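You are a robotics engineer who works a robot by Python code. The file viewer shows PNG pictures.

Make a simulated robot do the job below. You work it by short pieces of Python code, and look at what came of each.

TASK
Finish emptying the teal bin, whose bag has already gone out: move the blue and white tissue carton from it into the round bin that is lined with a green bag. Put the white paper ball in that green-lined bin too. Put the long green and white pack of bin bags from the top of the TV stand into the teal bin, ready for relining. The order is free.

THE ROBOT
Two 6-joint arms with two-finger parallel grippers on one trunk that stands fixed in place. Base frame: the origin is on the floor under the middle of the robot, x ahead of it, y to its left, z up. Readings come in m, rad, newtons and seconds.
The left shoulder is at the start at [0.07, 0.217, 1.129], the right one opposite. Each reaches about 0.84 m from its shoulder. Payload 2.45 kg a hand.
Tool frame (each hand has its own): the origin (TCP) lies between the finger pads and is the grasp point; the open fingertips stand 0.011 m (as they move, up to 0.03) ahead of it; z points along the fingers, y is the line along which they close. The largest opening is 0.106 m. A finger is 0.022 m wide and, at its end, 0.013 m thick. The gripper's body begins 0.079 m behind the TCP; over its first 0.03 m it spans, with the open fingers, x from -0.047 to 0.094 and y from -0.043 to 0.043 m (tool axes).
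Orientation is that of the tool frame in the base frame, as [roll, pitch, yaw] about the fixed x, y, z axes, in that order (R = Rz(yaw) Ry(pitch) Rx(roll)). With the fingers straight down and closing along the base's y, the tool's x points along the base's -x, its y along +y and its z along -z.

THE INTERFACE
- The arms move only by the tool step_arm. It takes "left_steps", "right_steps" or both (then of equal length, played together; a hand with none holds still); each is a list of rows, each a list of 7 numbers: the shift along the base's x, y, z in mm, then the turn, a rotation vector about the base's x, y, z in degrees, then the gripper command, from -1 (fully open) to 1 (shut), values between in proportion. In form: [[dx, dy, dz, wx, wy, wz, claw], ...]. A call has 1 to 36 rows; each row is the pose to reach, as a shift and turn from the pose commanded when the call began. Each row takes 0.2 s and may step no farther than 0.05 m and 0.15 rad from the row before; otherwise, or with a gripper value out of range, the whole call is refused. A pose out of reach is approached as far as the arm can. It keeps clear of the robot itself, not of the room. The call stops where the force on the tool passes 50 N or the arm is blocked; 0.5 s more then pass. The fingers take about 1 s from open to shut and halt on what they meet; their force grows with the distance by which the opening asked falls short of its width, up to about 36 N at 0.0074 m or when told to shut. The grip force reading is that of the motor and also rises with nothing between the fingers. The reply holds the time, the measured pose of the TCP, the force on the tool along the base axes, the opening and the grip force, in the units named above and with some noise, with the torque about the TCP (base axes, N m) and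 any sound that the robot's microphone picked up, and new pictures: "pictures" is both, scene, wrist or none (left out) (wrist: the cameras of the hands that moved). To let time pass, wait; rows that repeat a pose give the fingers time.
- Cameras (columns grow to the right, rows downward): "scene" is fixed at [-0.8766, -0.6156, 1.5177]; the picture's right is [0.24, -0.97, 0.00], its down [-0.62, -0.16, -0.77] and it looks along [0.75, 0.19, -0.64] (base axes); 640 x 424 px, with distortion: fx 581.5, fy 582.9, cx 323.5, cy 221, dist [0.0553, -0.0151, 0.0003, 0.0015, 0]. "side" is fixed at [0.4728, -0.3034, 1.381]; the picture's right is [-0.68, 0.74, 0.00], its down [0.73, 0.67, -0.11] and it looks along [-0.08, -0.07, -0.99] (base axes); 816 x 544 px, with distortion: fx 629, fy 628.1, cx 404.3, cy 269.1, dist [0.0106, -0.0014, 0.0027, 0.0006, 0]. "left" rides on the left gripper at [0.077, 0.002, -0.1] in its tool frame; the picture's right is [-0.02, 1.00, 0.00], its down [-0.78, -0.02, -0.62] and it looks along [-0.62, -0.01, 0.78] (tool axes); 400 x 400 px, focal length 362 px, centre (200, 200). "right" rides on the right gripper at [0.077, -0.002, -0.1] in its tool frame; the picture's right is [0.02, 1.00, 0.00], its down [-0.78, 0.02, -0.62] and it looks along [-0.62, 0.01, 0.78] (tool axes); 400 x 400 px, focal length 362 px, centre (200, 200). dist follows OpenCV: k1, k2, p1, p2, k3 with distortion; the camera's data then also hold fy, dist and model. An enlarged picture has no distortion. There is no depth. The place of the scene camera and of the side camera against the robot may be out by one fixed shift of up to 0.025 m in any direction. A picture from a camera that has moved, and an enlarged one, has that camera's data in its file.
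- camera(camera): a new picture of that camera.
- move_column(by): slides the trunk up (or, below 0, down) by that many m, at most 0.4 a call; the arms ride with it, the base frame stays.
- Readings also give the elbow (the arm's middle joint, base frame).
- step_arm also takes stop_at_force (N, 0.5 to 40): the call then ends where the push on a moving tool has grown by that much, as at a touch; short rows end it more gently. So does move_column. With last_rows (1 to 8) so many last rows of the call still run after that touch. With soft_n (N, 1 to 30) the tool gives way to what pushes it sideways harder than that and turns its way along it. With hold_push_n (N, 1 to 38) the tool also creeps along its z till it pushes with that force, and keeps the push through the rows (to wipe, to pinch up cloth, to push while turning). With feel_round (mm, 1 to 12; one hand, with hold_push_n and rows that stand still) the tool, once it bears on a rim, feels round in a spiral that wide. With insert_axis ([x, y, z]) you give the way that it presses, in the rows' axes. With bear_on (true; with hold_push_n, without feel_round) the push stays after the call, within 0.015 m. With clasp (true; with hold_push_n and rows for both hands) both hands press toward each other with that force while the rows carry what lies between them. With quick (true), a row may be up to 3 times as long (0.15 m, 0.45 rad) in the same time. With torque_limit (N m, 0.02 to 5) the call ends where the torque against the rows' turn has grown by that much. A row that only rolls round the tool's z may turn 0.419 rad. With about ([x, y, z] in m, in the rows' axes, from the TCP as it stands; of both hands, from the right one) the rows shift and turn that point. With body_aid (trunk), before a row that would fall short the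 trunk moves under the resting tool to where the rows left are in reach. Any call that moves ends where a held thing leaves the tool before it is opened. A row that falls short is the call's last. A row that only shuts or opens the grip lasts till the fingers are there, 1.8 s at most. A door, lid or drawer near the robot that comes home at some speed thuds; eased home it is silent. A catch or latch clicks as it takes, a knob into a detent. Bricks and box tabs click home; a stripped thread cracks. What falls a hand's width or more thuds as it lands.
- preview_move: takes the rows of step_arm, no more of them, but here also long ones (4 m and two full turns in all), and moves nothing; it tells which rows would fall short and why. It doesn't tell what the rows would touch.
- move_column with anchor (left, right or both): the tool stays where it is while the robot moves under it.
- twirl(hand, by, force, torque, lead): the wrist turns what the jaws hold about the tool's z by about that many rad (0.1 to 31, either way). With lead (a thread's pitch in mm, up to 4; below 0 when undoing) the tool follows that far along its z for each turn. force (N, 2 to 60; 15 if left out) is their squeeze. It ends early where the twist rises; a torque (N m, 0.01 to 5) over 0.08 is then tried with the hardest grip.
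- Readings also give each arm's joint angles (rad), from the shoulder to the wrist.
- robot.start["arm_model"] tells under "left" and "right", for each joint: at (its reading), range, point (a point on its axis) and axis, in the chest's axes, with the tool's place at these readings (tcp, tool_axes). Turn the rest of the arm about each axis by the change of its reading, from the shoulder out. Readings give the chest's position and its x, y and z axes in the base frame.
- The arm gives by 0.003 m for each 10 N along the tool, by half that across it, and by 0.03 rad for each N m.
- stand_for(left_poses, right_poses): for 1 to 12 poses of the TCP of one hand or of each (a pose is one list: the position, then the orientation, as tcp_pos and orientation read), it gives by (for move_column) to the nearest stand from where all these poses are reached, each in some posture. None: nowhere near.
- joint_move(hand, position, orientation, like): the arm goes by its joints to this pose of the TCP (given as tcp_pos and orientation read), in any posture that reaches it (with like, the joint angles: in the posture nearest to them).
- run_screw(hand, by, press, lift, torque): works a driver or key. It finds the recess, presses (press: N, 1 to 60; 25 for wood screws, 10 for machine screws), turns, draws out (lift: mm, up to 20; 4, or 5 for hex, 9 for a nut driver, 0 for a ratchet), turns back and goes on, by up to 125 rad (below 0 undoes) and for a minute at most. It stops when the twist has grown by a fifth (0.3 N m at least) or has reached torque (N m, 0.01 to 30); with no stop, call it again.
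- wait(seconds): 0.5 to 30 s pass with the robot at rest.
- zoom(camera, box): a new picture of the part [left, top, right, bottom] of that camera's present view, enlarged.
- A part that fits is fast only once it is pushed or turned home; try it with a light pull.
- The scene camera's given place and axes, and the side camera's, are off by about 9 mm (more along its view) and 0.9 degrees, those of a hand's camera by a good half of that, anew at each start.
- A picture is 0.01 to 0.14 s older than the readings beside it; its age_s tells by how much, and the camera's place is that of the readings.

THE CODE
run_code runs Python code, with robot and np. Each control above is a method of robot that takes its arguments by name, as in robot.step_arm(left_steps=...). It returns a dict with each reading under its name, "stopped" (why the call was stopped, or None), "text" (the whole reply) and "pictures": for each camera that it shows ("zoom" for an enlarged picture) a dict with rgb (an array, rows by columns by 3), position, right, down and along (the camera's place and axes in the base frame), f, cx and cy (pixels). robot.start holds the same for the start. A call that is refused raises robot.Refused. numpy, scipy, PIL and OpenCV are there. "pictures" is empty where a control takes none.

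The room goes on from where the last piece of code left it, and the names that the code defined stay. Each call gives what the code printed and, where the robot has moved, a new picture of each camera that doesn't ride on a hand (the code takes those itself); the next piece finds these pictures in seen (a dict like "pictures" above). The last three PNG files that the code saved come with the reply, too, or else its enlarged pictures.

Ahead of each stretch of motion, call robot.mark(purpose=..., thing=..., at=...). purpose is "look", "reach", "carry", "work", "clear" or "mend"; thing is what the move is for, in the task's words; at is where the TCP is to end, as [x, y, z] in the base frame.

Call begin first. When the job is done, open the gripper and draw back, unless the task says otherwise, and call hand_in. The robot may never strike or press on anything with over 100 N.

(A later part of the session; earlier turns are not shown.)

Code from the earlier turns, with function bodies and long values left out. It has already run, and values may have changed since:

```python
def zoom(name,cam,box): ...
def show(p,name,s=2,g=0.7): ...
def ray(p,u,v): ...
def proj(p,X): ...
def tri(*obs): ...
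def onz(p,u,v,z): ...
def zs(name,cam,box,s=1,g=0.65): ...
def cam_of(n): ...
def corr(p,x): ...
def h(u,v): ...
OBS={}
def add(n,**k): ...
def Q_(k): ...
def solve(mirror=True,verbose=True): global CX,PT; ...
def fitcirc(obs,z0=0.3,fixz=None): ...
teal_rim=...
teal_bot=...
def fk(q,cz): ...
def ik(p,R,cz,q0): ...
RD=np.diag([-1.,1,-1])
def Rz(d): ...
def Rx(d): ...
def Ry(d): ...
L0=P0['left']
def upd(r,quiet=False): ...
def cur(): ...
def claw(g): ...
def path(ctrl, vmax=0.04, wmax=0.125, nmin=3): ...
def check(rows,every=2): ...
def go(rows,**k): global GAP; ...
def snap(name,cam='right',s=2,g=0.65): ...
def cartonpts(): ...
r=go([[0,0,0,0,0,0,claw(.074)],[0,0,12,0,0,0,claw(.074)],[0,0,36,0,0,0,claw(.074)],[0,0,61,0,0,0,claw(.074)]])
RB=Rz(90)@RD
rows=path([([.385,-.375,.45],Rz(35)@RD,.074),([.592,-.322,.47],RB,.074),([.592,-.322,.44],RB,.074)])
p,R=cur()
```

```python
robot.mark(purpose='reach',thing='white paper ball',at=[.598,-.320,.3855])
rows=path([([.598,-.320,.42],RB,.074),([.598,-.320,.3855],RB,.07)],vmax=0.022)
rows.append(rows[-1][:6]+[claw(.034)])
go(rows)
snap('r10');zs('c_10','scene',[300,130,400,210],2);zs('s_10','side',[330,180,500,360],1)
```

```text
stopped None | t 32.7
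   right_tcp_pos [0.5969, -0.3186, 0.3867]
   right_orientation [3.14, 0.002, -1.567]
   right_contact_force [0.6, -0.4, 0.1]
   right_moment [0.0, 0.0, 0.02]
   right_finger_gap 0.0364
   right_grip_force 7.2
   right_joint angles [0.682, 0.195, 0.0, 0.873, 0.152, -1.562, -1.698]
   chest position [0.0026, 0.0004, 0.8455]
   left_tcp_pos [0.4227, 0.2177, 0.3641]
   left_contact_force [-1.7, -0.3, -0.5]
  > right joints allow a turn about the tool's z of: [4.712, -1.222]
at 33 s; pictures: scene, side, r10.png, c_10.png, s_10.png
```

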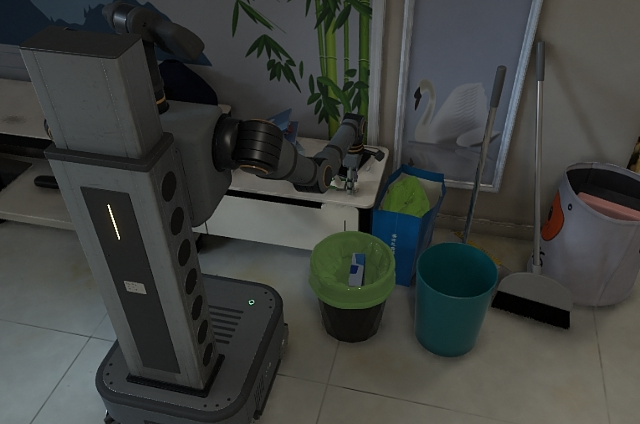

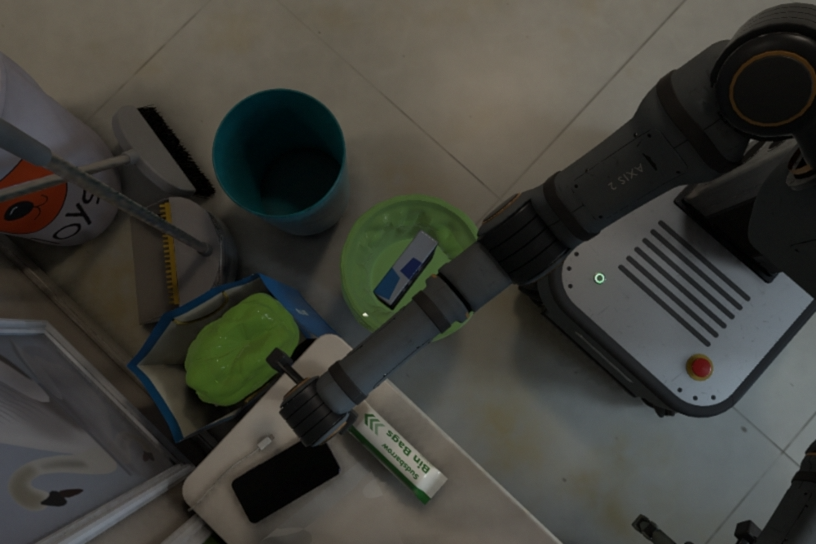

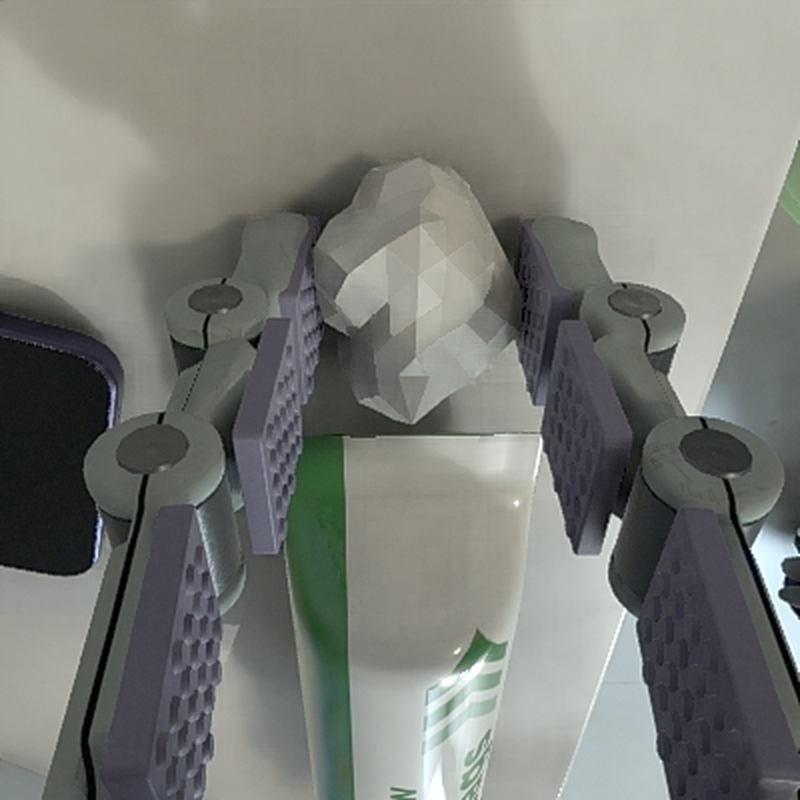

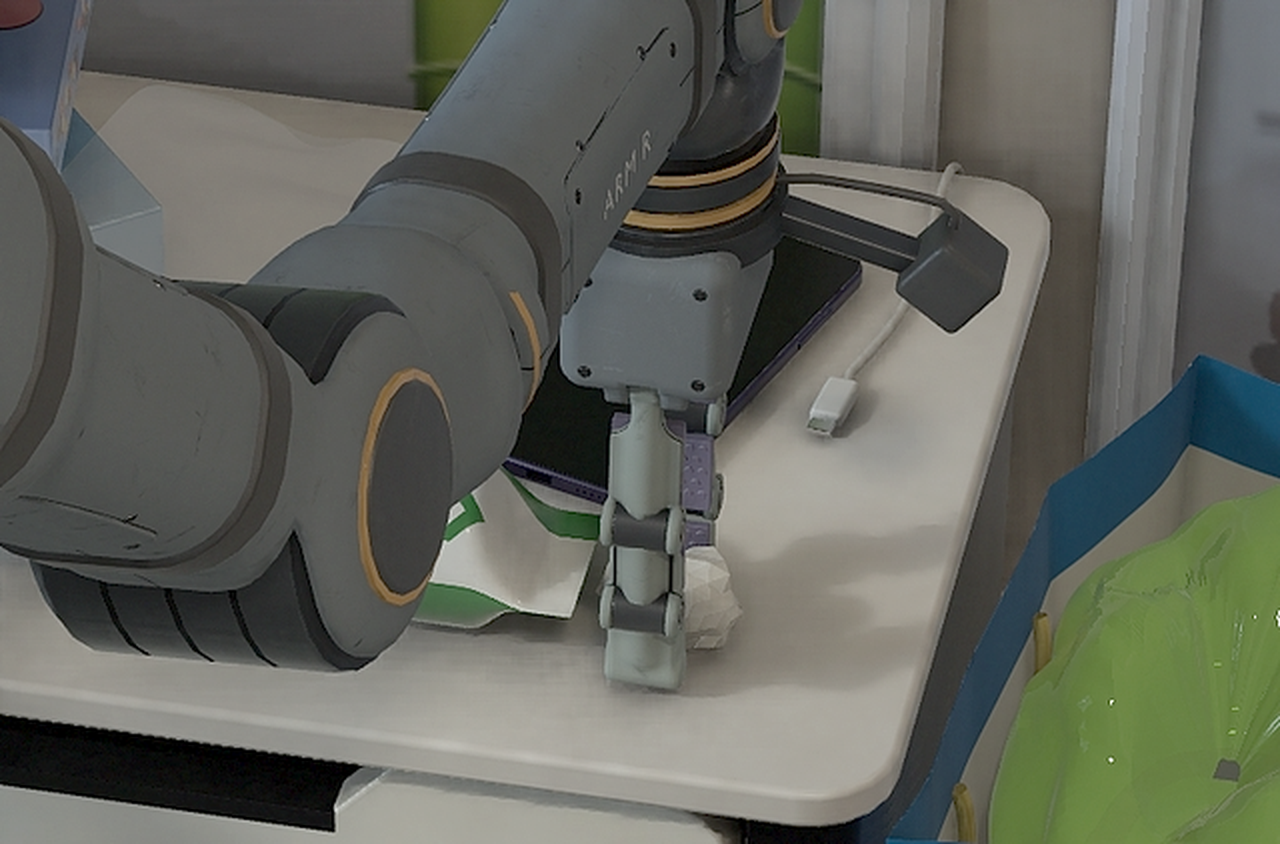

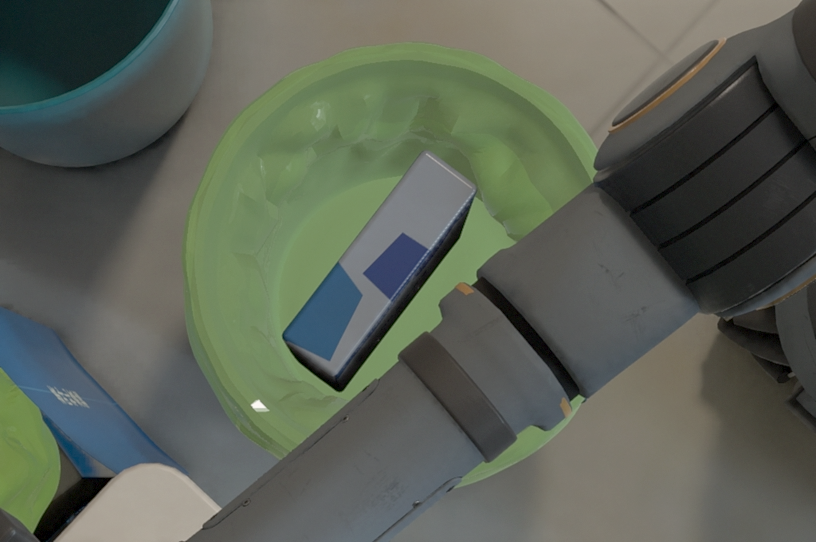

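```python
RR=Rx(-12)@RB
print(RR)
robot.mark(purpose='carry',thing='white paper ball',at=[.364,-.432,.197])
rows=path([([.597,-.324,.44],RB,.034),([.364,-.432,.43],RR,.034),([.364,-.432,.277],RR,.034)],vmax=0.036)
check(rows)
if 'every row' in robot.preview_move(right_steps=rows)['text']:
    go(rows);snap('r11');zs('c_11','scene',[300,190,420,310],2)
```

```text
[[-0.     -1.      0.    ]
 [-0.9781  0.     -0.2079]
 [ 0.2079 -0.     -0.9781]]
0 [ 0.595 -0.321  0.4  ] [ 0.67  0.2   0.    0.91  0.16 -1.6  -1.7 ] err 0.000 elb [ 0.27 -0.28  0.64]
2 [ 0.548 -0.346  0.431] [ 0.49  0.29  0.    1.29  0.22 -1.78 -1.66] err 0.000 elb [ 0.23 -0.3   0.61]
4 [ 0.485 -0.376  0.435] [ 0.26  0.43  0.    1.58  0.33 -1.83 -1.59] err 0.000 elb [ 0.17 -0.34  0.59]
6 [ 0.423 -0.404  0.42 ] [ 0.01  0.62  0.    1.76  0.47 -1.75 -1.48] err 0.000 elb [ 0.1  -0.39  0.6 ]
8 [ 0.38  -0.425  0.37 ] [-0.18  0.68  0.    1.77  0.47 -1.57 -1.45] err 0.000 elb [ 0.06 -0.4   0.61]
10 [ 0.365 -0.431  0.307] [-0.19  0.57  0.    1.61  0.36 -1.42 -1.52] err 0.000 elb [ 0.05 -0.38  0.59]
12 [ 0.364 -0.432  0.277] [-0.17  0.51  0.    1.51  0.3  -1.35 -1.56] err 0.000 elb [ 0.06 -0.36  0.59]
13 every row is in reach
stopped None | t 35.9
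   right_tcp_pos [0.3639, -0.4315, 0.2752]
   right_orientation [-3.138, -0.208, -1.571]
   right_contact_force [1.0, 0.3, -0.6]
   right_moment [-0.03, -0.02, 0.01]
   right_finger_gap 0.0364
   right_grip_force 6.8
   right_joint angles [-0.176, 0.518, 0.0, 1.518, 0.312, -1.34, -1.548]
   chest position [0.0022, -0.0008, 0.8451]
   left_tcp_pos [0.4226, 0.2175, 0.3642]
   left_contact_force [0.5, 0.6, 0.2]
  > right joints allow a turn about the tool's z of: [4.538, -1.396]
at 36 s; pictures: scene, side, r11.png, c_11.png
```

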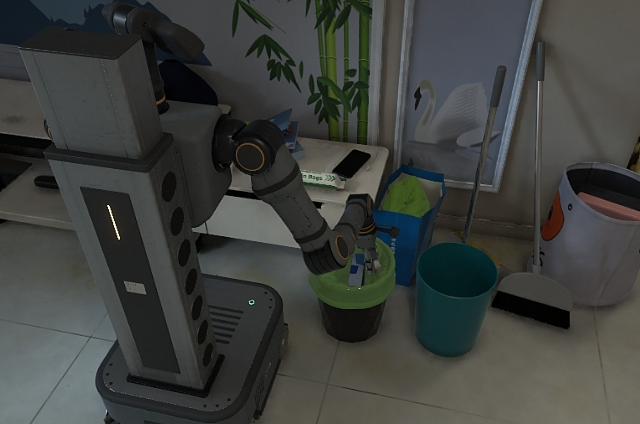

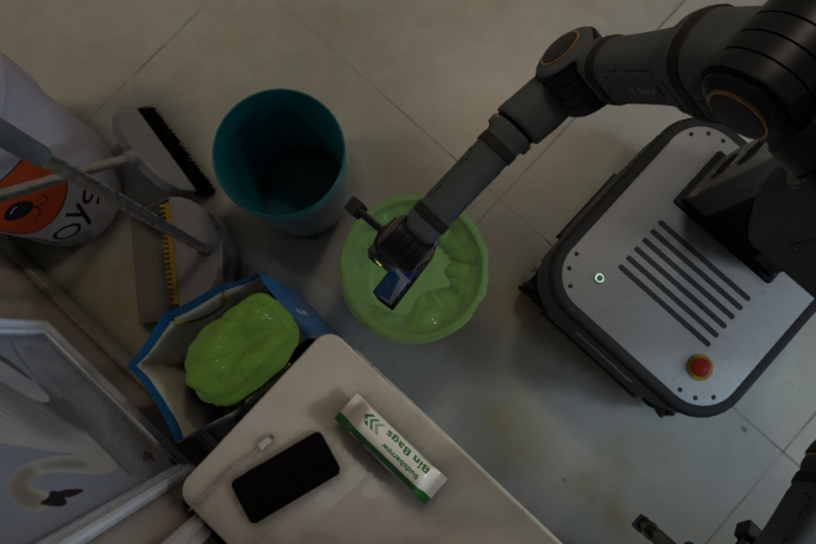

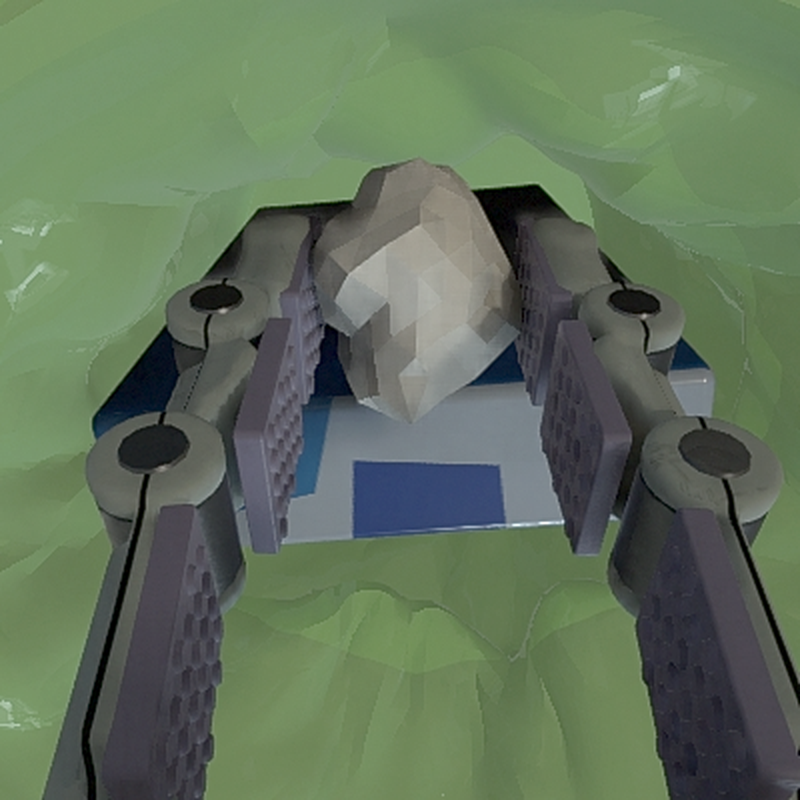

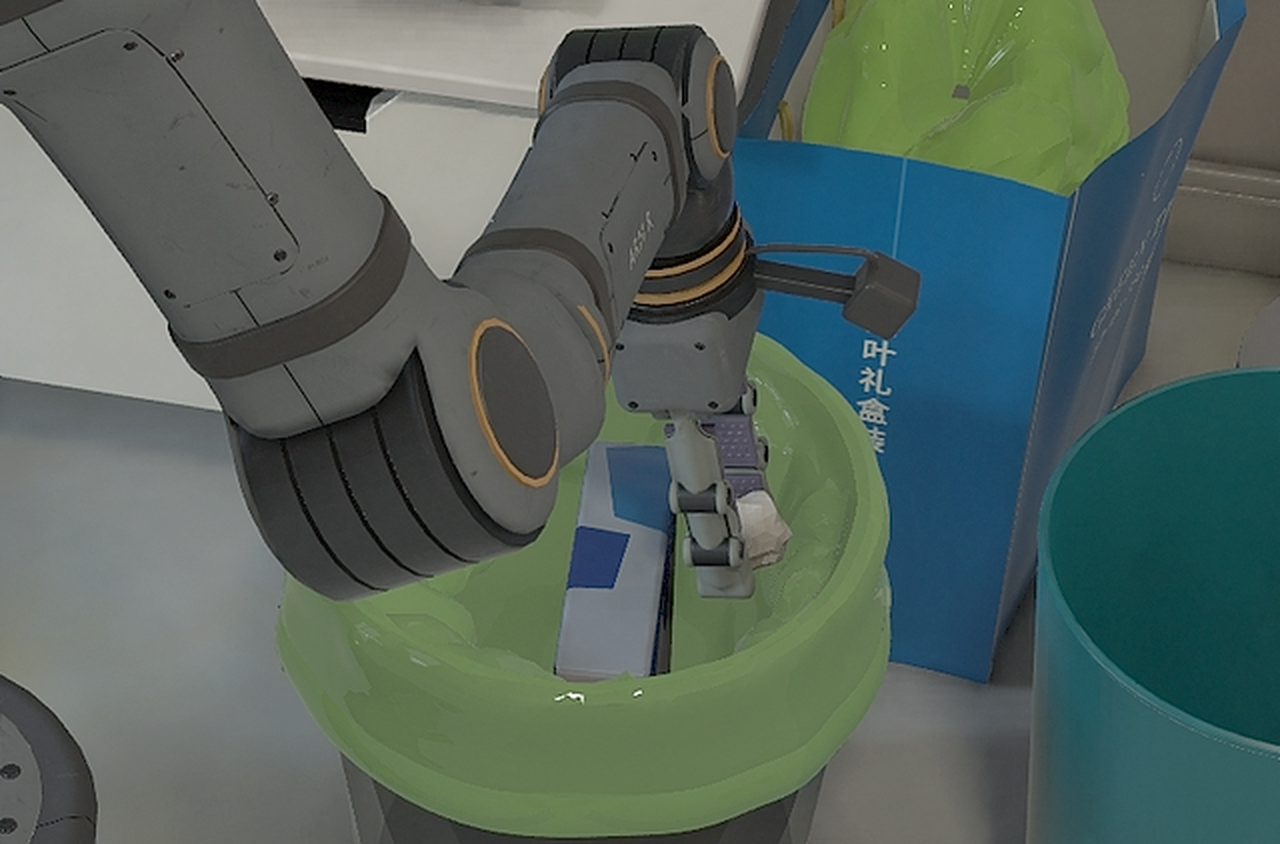

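```python
e=onz(Q_('r11'),*h(340,398),.235);print('carton near edge',e)
if e[1]>-0.409:
    r=upd(robot.move_column(by=-0.079))
    zs('c_12','scene',[300,190,420,310],1)
    if not r['stopped'] and np.linalg.norm(r['right_contact_force'])<3:
        p,R=cur()
        robot.mark(purpose='clear',thing='white paper ball',at=[float(p[0]),float(p[1])+.004,0.275])
        go([[0,0,0,0,0,0,claw(.058)],[0,0,14,0,0,0,claw(.058)],[0,1,44,0,0,0,claw(.058)],[0,4,79,0,0,0,claw(.058)]])
        snap('r12');zs('s_12','side',[330,180,500,360],1)
```

```text
carton near edge [ 0.3772 -0.4052  0.235 ]
stopped None | t 37.5
   right_tcp_pos [0.3643, -0.4317, 0.1958]
   right_orientation [-3.137, -0.207, -1.575]
   right_contact_force [0.3, -1.3, 0.9]
   right_moment [0.0, 0.0, 0.05]
   right_finger_gap 0.0364
   right_grip_force 6.3
   right_joint angles [-0.176, 0.52, 0.0, 1.518, 0.312, -1.342, -1.546]
   chest position [0.0021, -0.0006, 0.7643]
   left_tcp_pos [0.423, 0.2171, 0.2859]
   left_contact_force [-0.5, -0.4, -0.4]
stopped None | t 39.3
   right_tcp_pos [0.3633, -0.4278, 0.2748]
   right_orientation [-3.137, -0.207, -1.575]
   right_contact_force [0.4, 0.4, -0.1]
   right_moment [-0.02, 0.0, 0.0]
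   right_finger_gap 0.0584
   right_grip_force 0.2
   right_joint angles [-0.251, 0.705, 0.0, 1.789, 0.476, -1.511, -1.412]
   chest position [0.0021, -0.0007, 0.7642]
   left_tcp_pos [0.4231, 0.2171, 0.2856]
   left_contact_force [0.4, 0.4, -0.4]
  > right joints allow a turn about the tool's z of: [4.363, -1.571]
at 39 s; pictures: scene, side, c_12.png, r12.png, s_12.png
```

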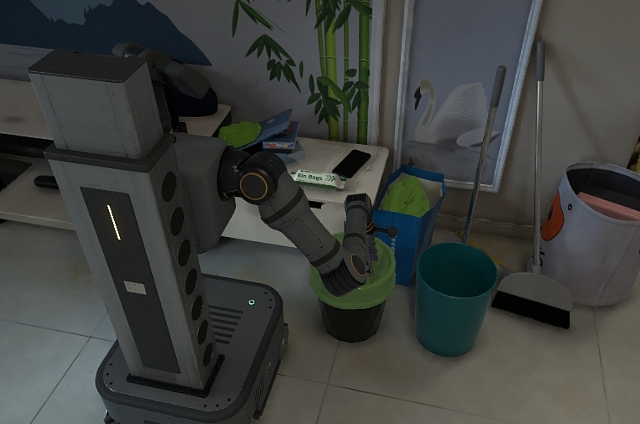

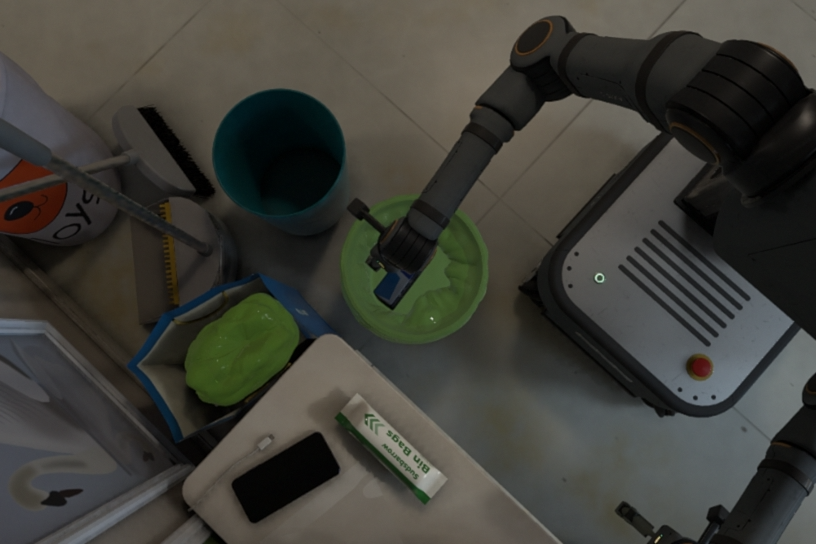

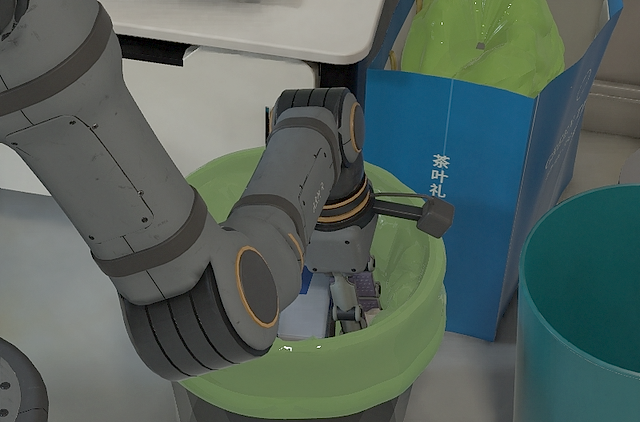

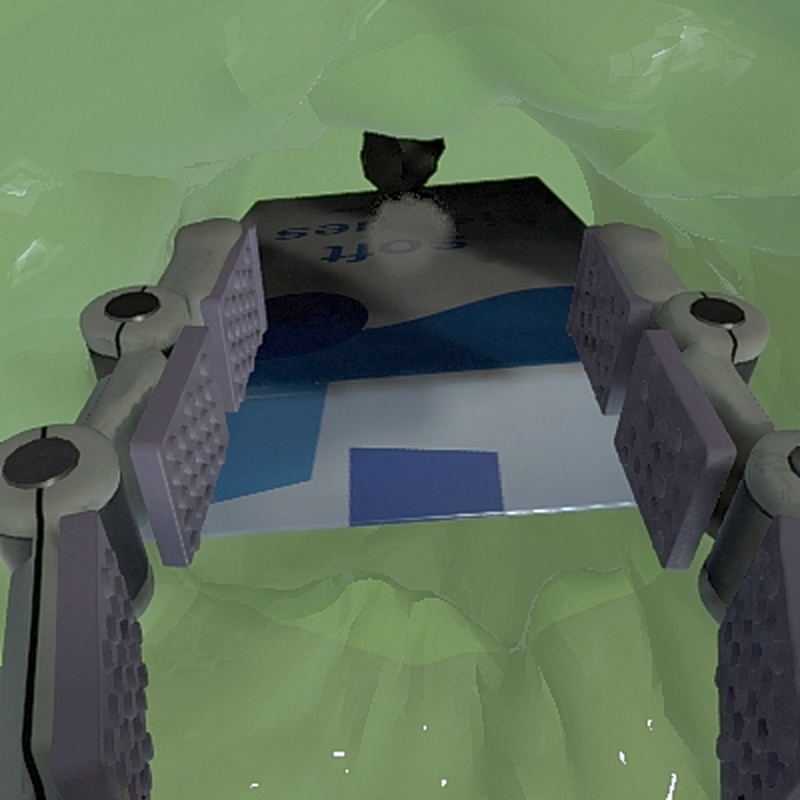

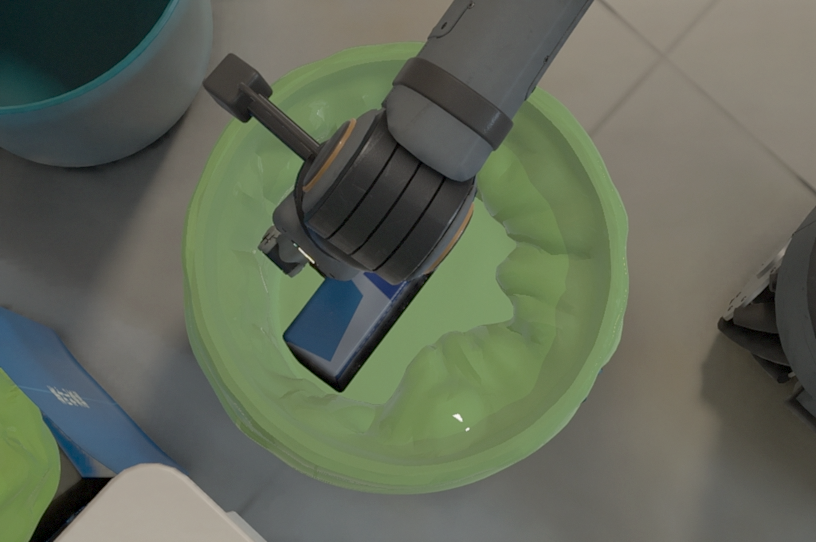

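```python
X,e=tri((L0,*h(30,731)),(Q_('c0'),*h(582,217)));print('folder far',X,e,'near',onz(Q_('c0'),*h(577,260),X[2]))
print('blue box corner',onz(Q_('c0'),*h(548,336),.351),'charger',onz(Q_('c0'),*h(455,335),.37),'puzzle',onz(Q_('c0'),*h(588,298),.385))
add('p0',r10=h(543,433))
PC=np.mean([PT['p%d'%i] for i in range(4)],0);print(PC)
RP=Rx(-47)@RB
G=np.array([.598,-.170,.377]);TP=G-0.013*RP[:,2];print(TP)
rows=path([([.39,-.41,.43],Rx(-20)@RB,.075),([.598,TP[1]-.005,.48],RP,.084),([.598,TP[1],.445],RP,.084)])
check(rows)
q,e=ik(TP,RP,.7643,[.7,0,0,.7,-.8,-1.5,-1.7]);print(q,e,fk(q,.7643)[2])
```

```text
folder far [ 0.826  -0.0463  0.5007] [0.0021 0.0021] near [ 0.6906 -0.0774  0.5007]
blue box corner [ 0.6712 -0.0207  0.351 ] charger [0.6139 0.1286 0.37  ] puzzle [ 0.7524 -0.0723  0.385 ]
[ 0.5985 -0.1962  0.3754]
[ 0.598  -0.1605  0.3859]
0 [ 0.366 -0.426  0.29 ] [-0.24  0.71  0.    1.82  0.47 -1.56 -1.4 ] err 0.000 elb [ 0.05 -0.41  0.54]
2 [ 0.385 -0.409  0.354] [-0.14  0.67  0.    1.95  0.38 -1.8  -1.39] err 0.000 elb [ 0.07 -0.4   0.53]
4 [ 0.42  -0.372  0.411] [ 0.05  0.39  0.    2.   -0.02 -2.01 -1.6 ] err 0.009 elb [ 0.11 -0.33  0.49]
5 [ 0.442 -0.348  0.431] [ 0.14  0.13  0.    1.96 -0.4  -2.01 -1.79] err 0.015 elb [ 0.14 -0.26  0.48]
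6 [ 0.465 -0.322  0.445] [ 0.24 -0.04  0.    1.88 -0.64 -2.01 -1.88] err 0.008 elb [ 0.17 -0.21  0.48]
8 [ 0.514 -0.264  0.459] [ 0.42 -0.26  0.    1.62 -0.95 -1.94 -1.87] err 0.000 elb [ 0.21 -0.14  0.51]
10 [ 0.563 -0.206  0.465] [ 0.6  -0.38  0.    1.26 -1.1  -1.88 -1.7 ] err 0.000 elb [ 0.25 -0.11  0.55]
12 [ 0.595 -0.165  0.454] [ 0.8  -0.4   0.    0.84 -1.09 -1.84 -1.47] err 0.002 elb [ 0.29 -0.1   0.6 ]
13 [ 0.598 -0.16   0.445] [ 0.83 -0.4   0.    0.77 -1.08 -1.83 -1.42] err 0.001 elb [ 0.29 -0.1   0.6 ]
14 right hand would fall short: row 5, 6, 7, 8, 9, 10, 11, 12, 13, 14 (row 5: joint 5 at its end (1 is at the shoulder); short by 0.018 m and 0.017 rad; no clear posture reaches the last pose from here; it does with the tool turned by [0.524, 0.0, 0.0] rad about the base axes; with body_aid the robot looks for a place from which the rows are in reach)
[ 0.8844 -0.3706  0.      0.4914 -1.0052 -1.6986 -1.2304] 1.7272249734533316e-09 [[ 0.0697 -0.1482  0.765 ]
 [ 0.0697 -0.2173  0.7651]
 [ 0.1341 -0.185   0.7124]
 [ 0.3031 -0.1098  0.6124]
 [ 0.3932 -0.0718  0.5679]
 [ 0.5981 -0.0018  0.5338]
 [ 0.598  -0.042   0.4964]]
at 39 s; pictures: scene, side
```

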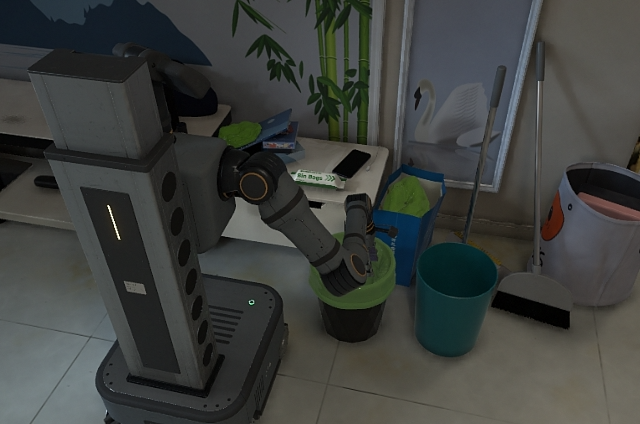

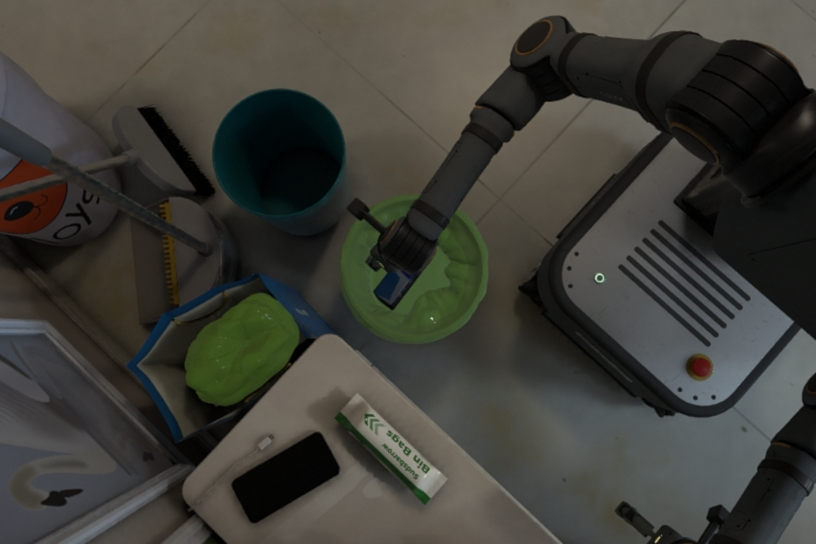

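```python
RP=Rx(40)@RB
G=np.array([.598,-.220,.377]);TP=G-0.013*RP[:,2];print(TP)
rows=path([([.385,-.415,.40],Ry(-8)@Rx(0)@RB,.072),([.598,TP[1]-.03,.49],Ry(-6)@RP,.084),([.598,TP[1]-.01,.445],RP,.084)])
check(rows,1)
q,e=ik(TP,RP,.7643,[.7,0.3,0,.8,1,-1.7,-1.7]);print(q,e)
TB=fitcirc(teal_rim)[0];print(TB,fitcirc(teal_bot,0,0.005))
RT=Rz(15)@Rx(-20)@RB;dv=Rz(15)@[0,-1,0]
for cz in(.764,.68,.67):
  for gz in(.43,.33,.25,.11):
    g=np.r_[TB[:2],gz]+.038*dv;t=g-.013*RT[:,2]
    q,e=ik(t,RT,cz,[.3,.9,0,.8,.6,-1.3,-2.5]);print(cz,t,q,round(e,4))
```

```text
[ 0.598  -0.2284  0.387 ]
0 [ 0.366 -0.426  0.289] [-0.26  0.75  0.    1.82  0.54 -1.51 -1.39] err 0.000 elb [ 0.04 -0.42  0.55]
1 [ 0.374 -0.421  0.317] [-0.27  0.88  0.    1.88  0.7  -1.48 -1.32] err 0.000 elb [ 0.05 -0.45  0.57]
2 [ 0.388 -0.412  0.35 ] [-0.27  1.02  0.    1.92  0.89 -1.44 -1.27] err 0.000 elb [ 0.06 -0.47  0.61]
3 [ 0.406 -0.399  0.379] [-0.21  1.07  0.    1.92  1.04 -1.43 -1.27] err 0.000 elb [ 0.07 -0.48  0.62]
4 [ 0.428 -0.383  0.404] [-0.09  1.02  0.    1.89  1.11 -1.5  -1.31] err 0.000 elb [ 0.09 -0.47  0.61]
5 [ 0.453 -0.365  0.424] [ 0.06  0.91  0.    1.82  1.13 -1.62 -1.36] err 0.000 elb [ 0.11 -0.45  0.58]
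6 [ 0.48  -0.345  0.44 ] [ 0.2   0.78  0.    1.73  1.11 -1.72 -1.4 ] err 0.000 elb [ 0.14 -0.43  0.56]
7 [ 0.508 -0.325  0.452] [ 0.34  0.66  0.    1.62  1.08 -1.79 -1.44] err 0.000 elb [ 0.18 -0.4   0.55]
8 [ 0.536 -0.303  0.461] [ 0.46  0.56  0.    1.48  1.06 -1.84 -1.47] err 0.000 elb [ 0.21 -0.38  0.55]
9 [ 0.564 -0.28   0.467] [ 0.58  0.47  0.    1.33  1.04 -1.86 -1.51] err 0.000 elb [ 0.24 -0.35  0.56]
10 [ 0.586 -0.258  0.465] [ 0.68  0.39  0.    1.16  1.01 -1.85 -1.55] err 0.000 elb [ 0.27 -0.33  0.57]
11 [ 0.597 -0.244  0.454] [ 0.73  0.35  0.    1.04  0.98 -1.84 -1.57] err 0.000 elb [ 0.28 -0.32  0.58]
12 [ 0.598 -0.238  0.445] [ 0.74  0.33  0.    0.99  0.96 -1.83 -1.58] err 0.000 elb [ 0.28 -0.31  0.58]
13 every row is in reach
[ 0.7273  0.2863  0.      0.8533  0.906  -1.7146 -1.6945] 3.256071904642912e-10
[ 0.3695 -0.681   0.2927  0.1179] (array([ 0.3726, -0.6806,  0.005 ,  0.102 ]), np.float64(0.0027450942139177897))
0.764 [ 0.3782 -0.7134  0.4422] [-0.3804  1.5705  0.      1.2435  1.3713 -1.065  -2.0399] 0.0097
0.764 [ 0.3782 -0.7134  0.3422] [-0.0764  1.136   0.      1.109   0.911  -1.1042 -2.157 ] 0.0
0.764 [ 0.3782 -0.7134  0.2622] [ 0.1533  0.8945  0.      0.7985  0.6861 -0.9888 -2.3272] 0.0
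0.764 [ 0.3782 -0.7134  0.1222] [ 0.4255  0.6678  0.      0.1906  0.5358 -0.497  -2.5205] 0.0472
0.68 [ 0.3782 -0.7134  0.4422] [-0.1063  1.5705  0.      1.215   1.3212 -1.3588 -2.1342] 0.0226
0.68 [ 0.3782 -0.7134  0.3422] [-0.4316  1.5705  0.      1.2511  1.3752 -1.0042 -2.019 ] 0.0055
0.68 [ 0.3782 -0.7134  0.2622] [-0.0878  1.1506  0.      1.1203  0.9253 -1.1058 -2.1492] 0.0
0.68 [ 0.3782 -0.7134  0.1222] [ 0.546   0.7507  0.      0.1906  0.5384 -0.7169 -2.5935] 0.0013
0.67 [ 0.3782 -0.7134  0.4422] [-0.0734  1.5705  0.      1.2133  1.3126 -1.3903 -2.144 ] 0.0232
0.67 [ 0.3782 -0.7134  0.3422] [-0.3997  1.5705  0.      1.2463  1.373  -1.0423 -2.0322] 0.0082
0.67 [ 0.3782 -0.7134  0.2622] [-0.1178  1.189   0.      1.147   0.963  -1.1076 -2.1299] 0.0
0.67 [ 0.3782 -0.7134  0.1222] [ 0.394   0.7783  0.      0.4204  0.5773 -0.8192 -2.4962] 0.0
at 39 s; pictures: scene, side
```

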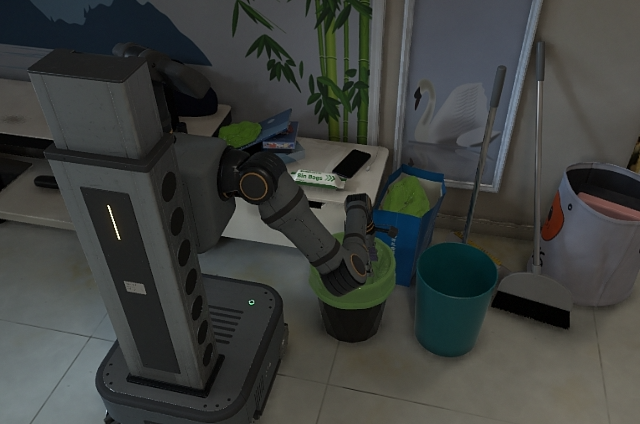

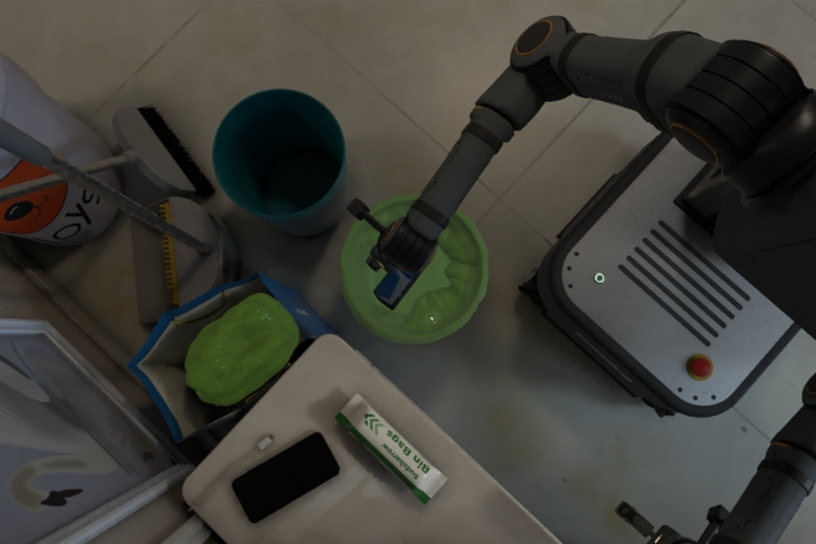

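```python
robot.mark(purpose='reach',thing='long green and white pack of bin bags',at=[*map(float,np.round(TP,3))])
rows=path([([.385,-.415,.40],Ry(-8)@Rx(0)@RB,.072),([.598,TP[1]-.03,.475],Ry(-4)@RP,.084),([.598,TP[1]-.01,.44],RP,.084)])
go(rows)
snap('r13');zs('c_13','scene',[280,125,400,215],2);zs('s_13','side',[280,330,470,530],1)
```

```text
stopped None | t 42.4
   right_tcp_pos [0.5989, -0.2374, 0.4408]
   right_orientation [-3.138, 0.698, -1.571]
   right_contact_force [0.5, 0.1, -0.5]
   right_moment [-0.01, 0.0, 0.02]
   right_finger_gap 0.0827
   right_grip_force 0.0
   right_joint angles [0.735, 0.33, 0.0, 1.007, 0.962, -1.826, -1.583]
   chest position [0.0016, -0.0006, 0.7655]
   left_tcp_pos [0.423, 0.2172, 0.2854]
   left_contact_force [0.8, -0.6, -0.5]
  > right joints allow a turn about the tool's z of: [4.538, -1.396]
at 42 s; pictures: scene, side, r13.png, c_13.png, s_13.png
```

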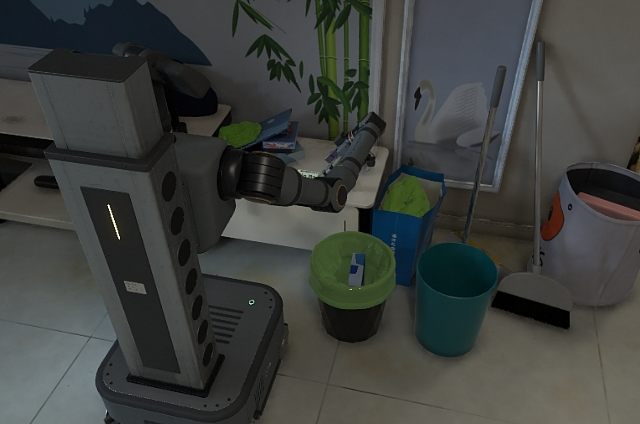

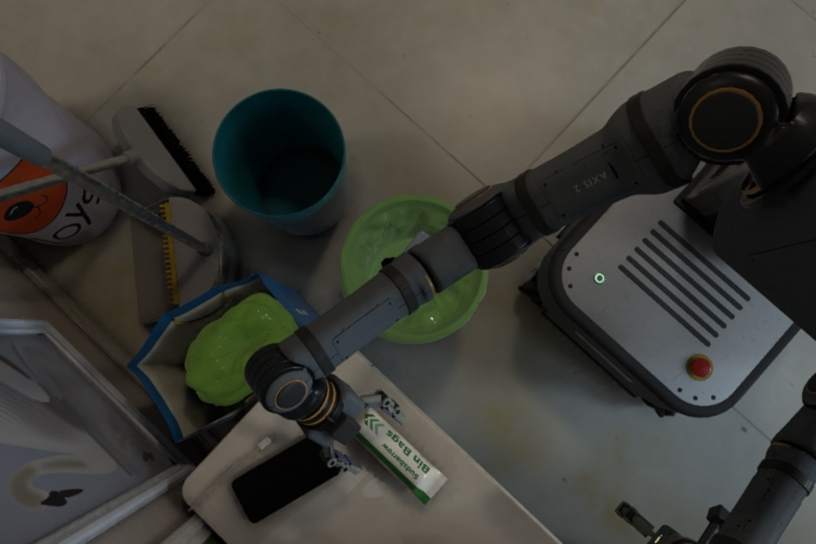

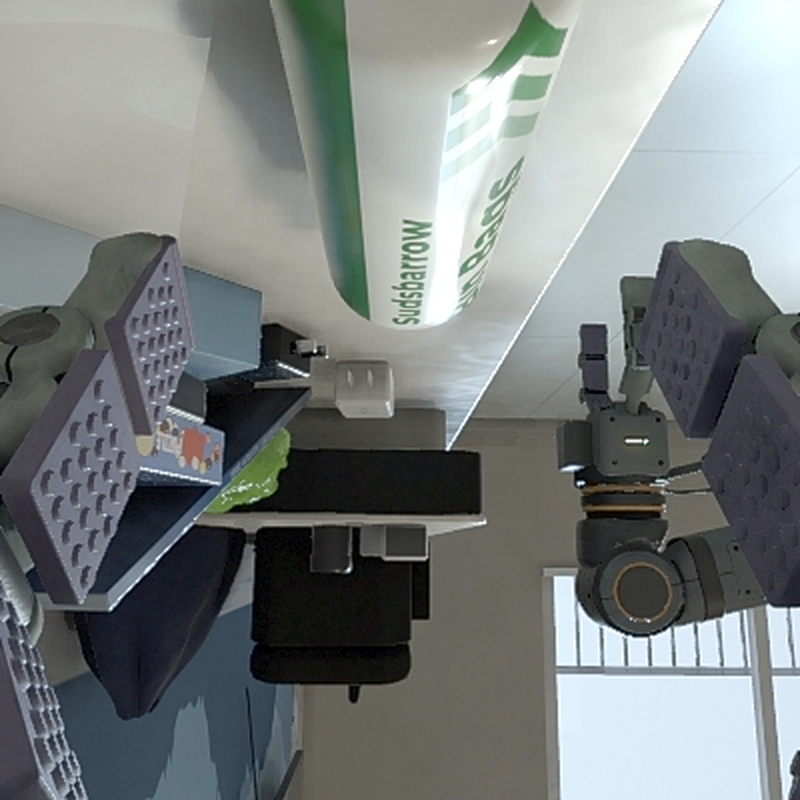

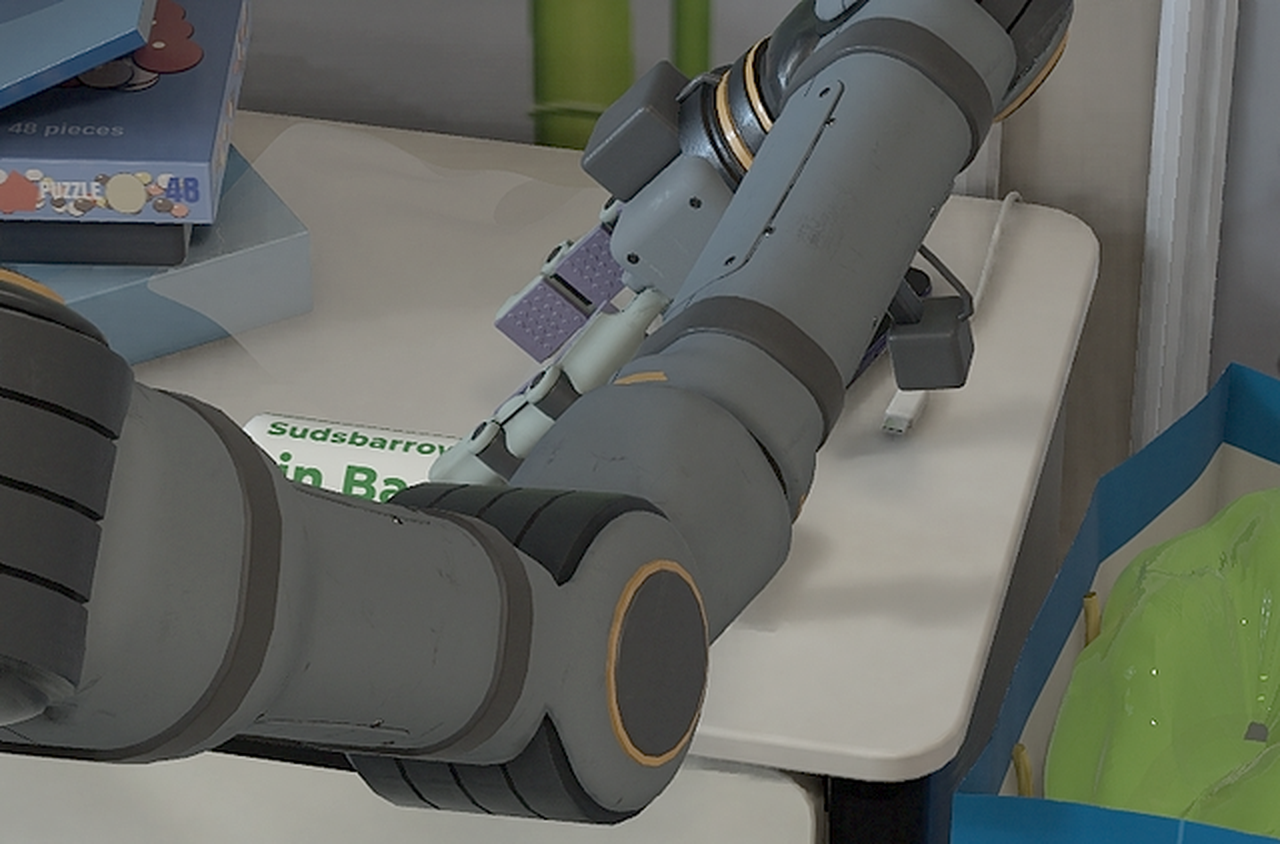

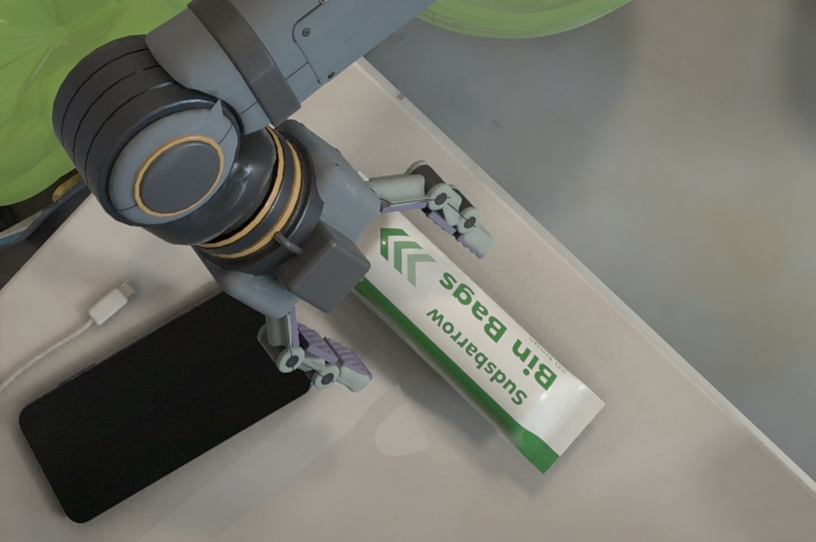

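```python
rows=path([(TP,RP,.078)],vmax=0.022)
rows.append(rows[-1][:6]+[claw(.042)])
go(rows)
snap('r14');zs('s_14','side',[280,330,470,530],1)
p,R=cur()
PK=np.array([R.T@(np.array([.598+a,y,.376+c])-p) for y in(-.2923,-.100) for a in(-.026,.026) for c in(-.025,.025)])
print(PK)
```

```text
stopped None | t 45.1
   right_tcp_pos [0.5979, -0.2297, 0.3877]
   right_orientation [3.139, 0.701, -1.575]
   right_contact_force [0.7, -0.3, 0.5]
   right_moment [0.01, 0.0, 0.01]
   right_finger_gap 0.0492
   right_grip_force 35.6
   right_joint angles [0.719, 0.293, 0.0, 0.873, 0.915, -1.721, -1.688]
   chest position [0.0016, -0.0006, 0.7655]
   left_tcp_pos [0.423, 0.2172, 0.2854]
   left_contact_force [-0.8, 0.1, 0.0]
  > right joints allow a turn about the tool's z of: [4.712, -1.222]
[[ 0.0716  0.0257 -0.0123]
 [ 0.0393  0.0258 -0.0505]
 [ 0.0714 -0.0263 -0.0123]
 [ 0.0392 -0.0262 -0.0505]
 [-0.0754  0.0262  0.1117]
 [-0.1076  0.0263  0.0735]
 [-0.0755 -0.0258  0.1117]
 [-0.1078 -0.0257  0.0735]]
at 45 s; pictures: scene, side, r14.png, s_14.png
```

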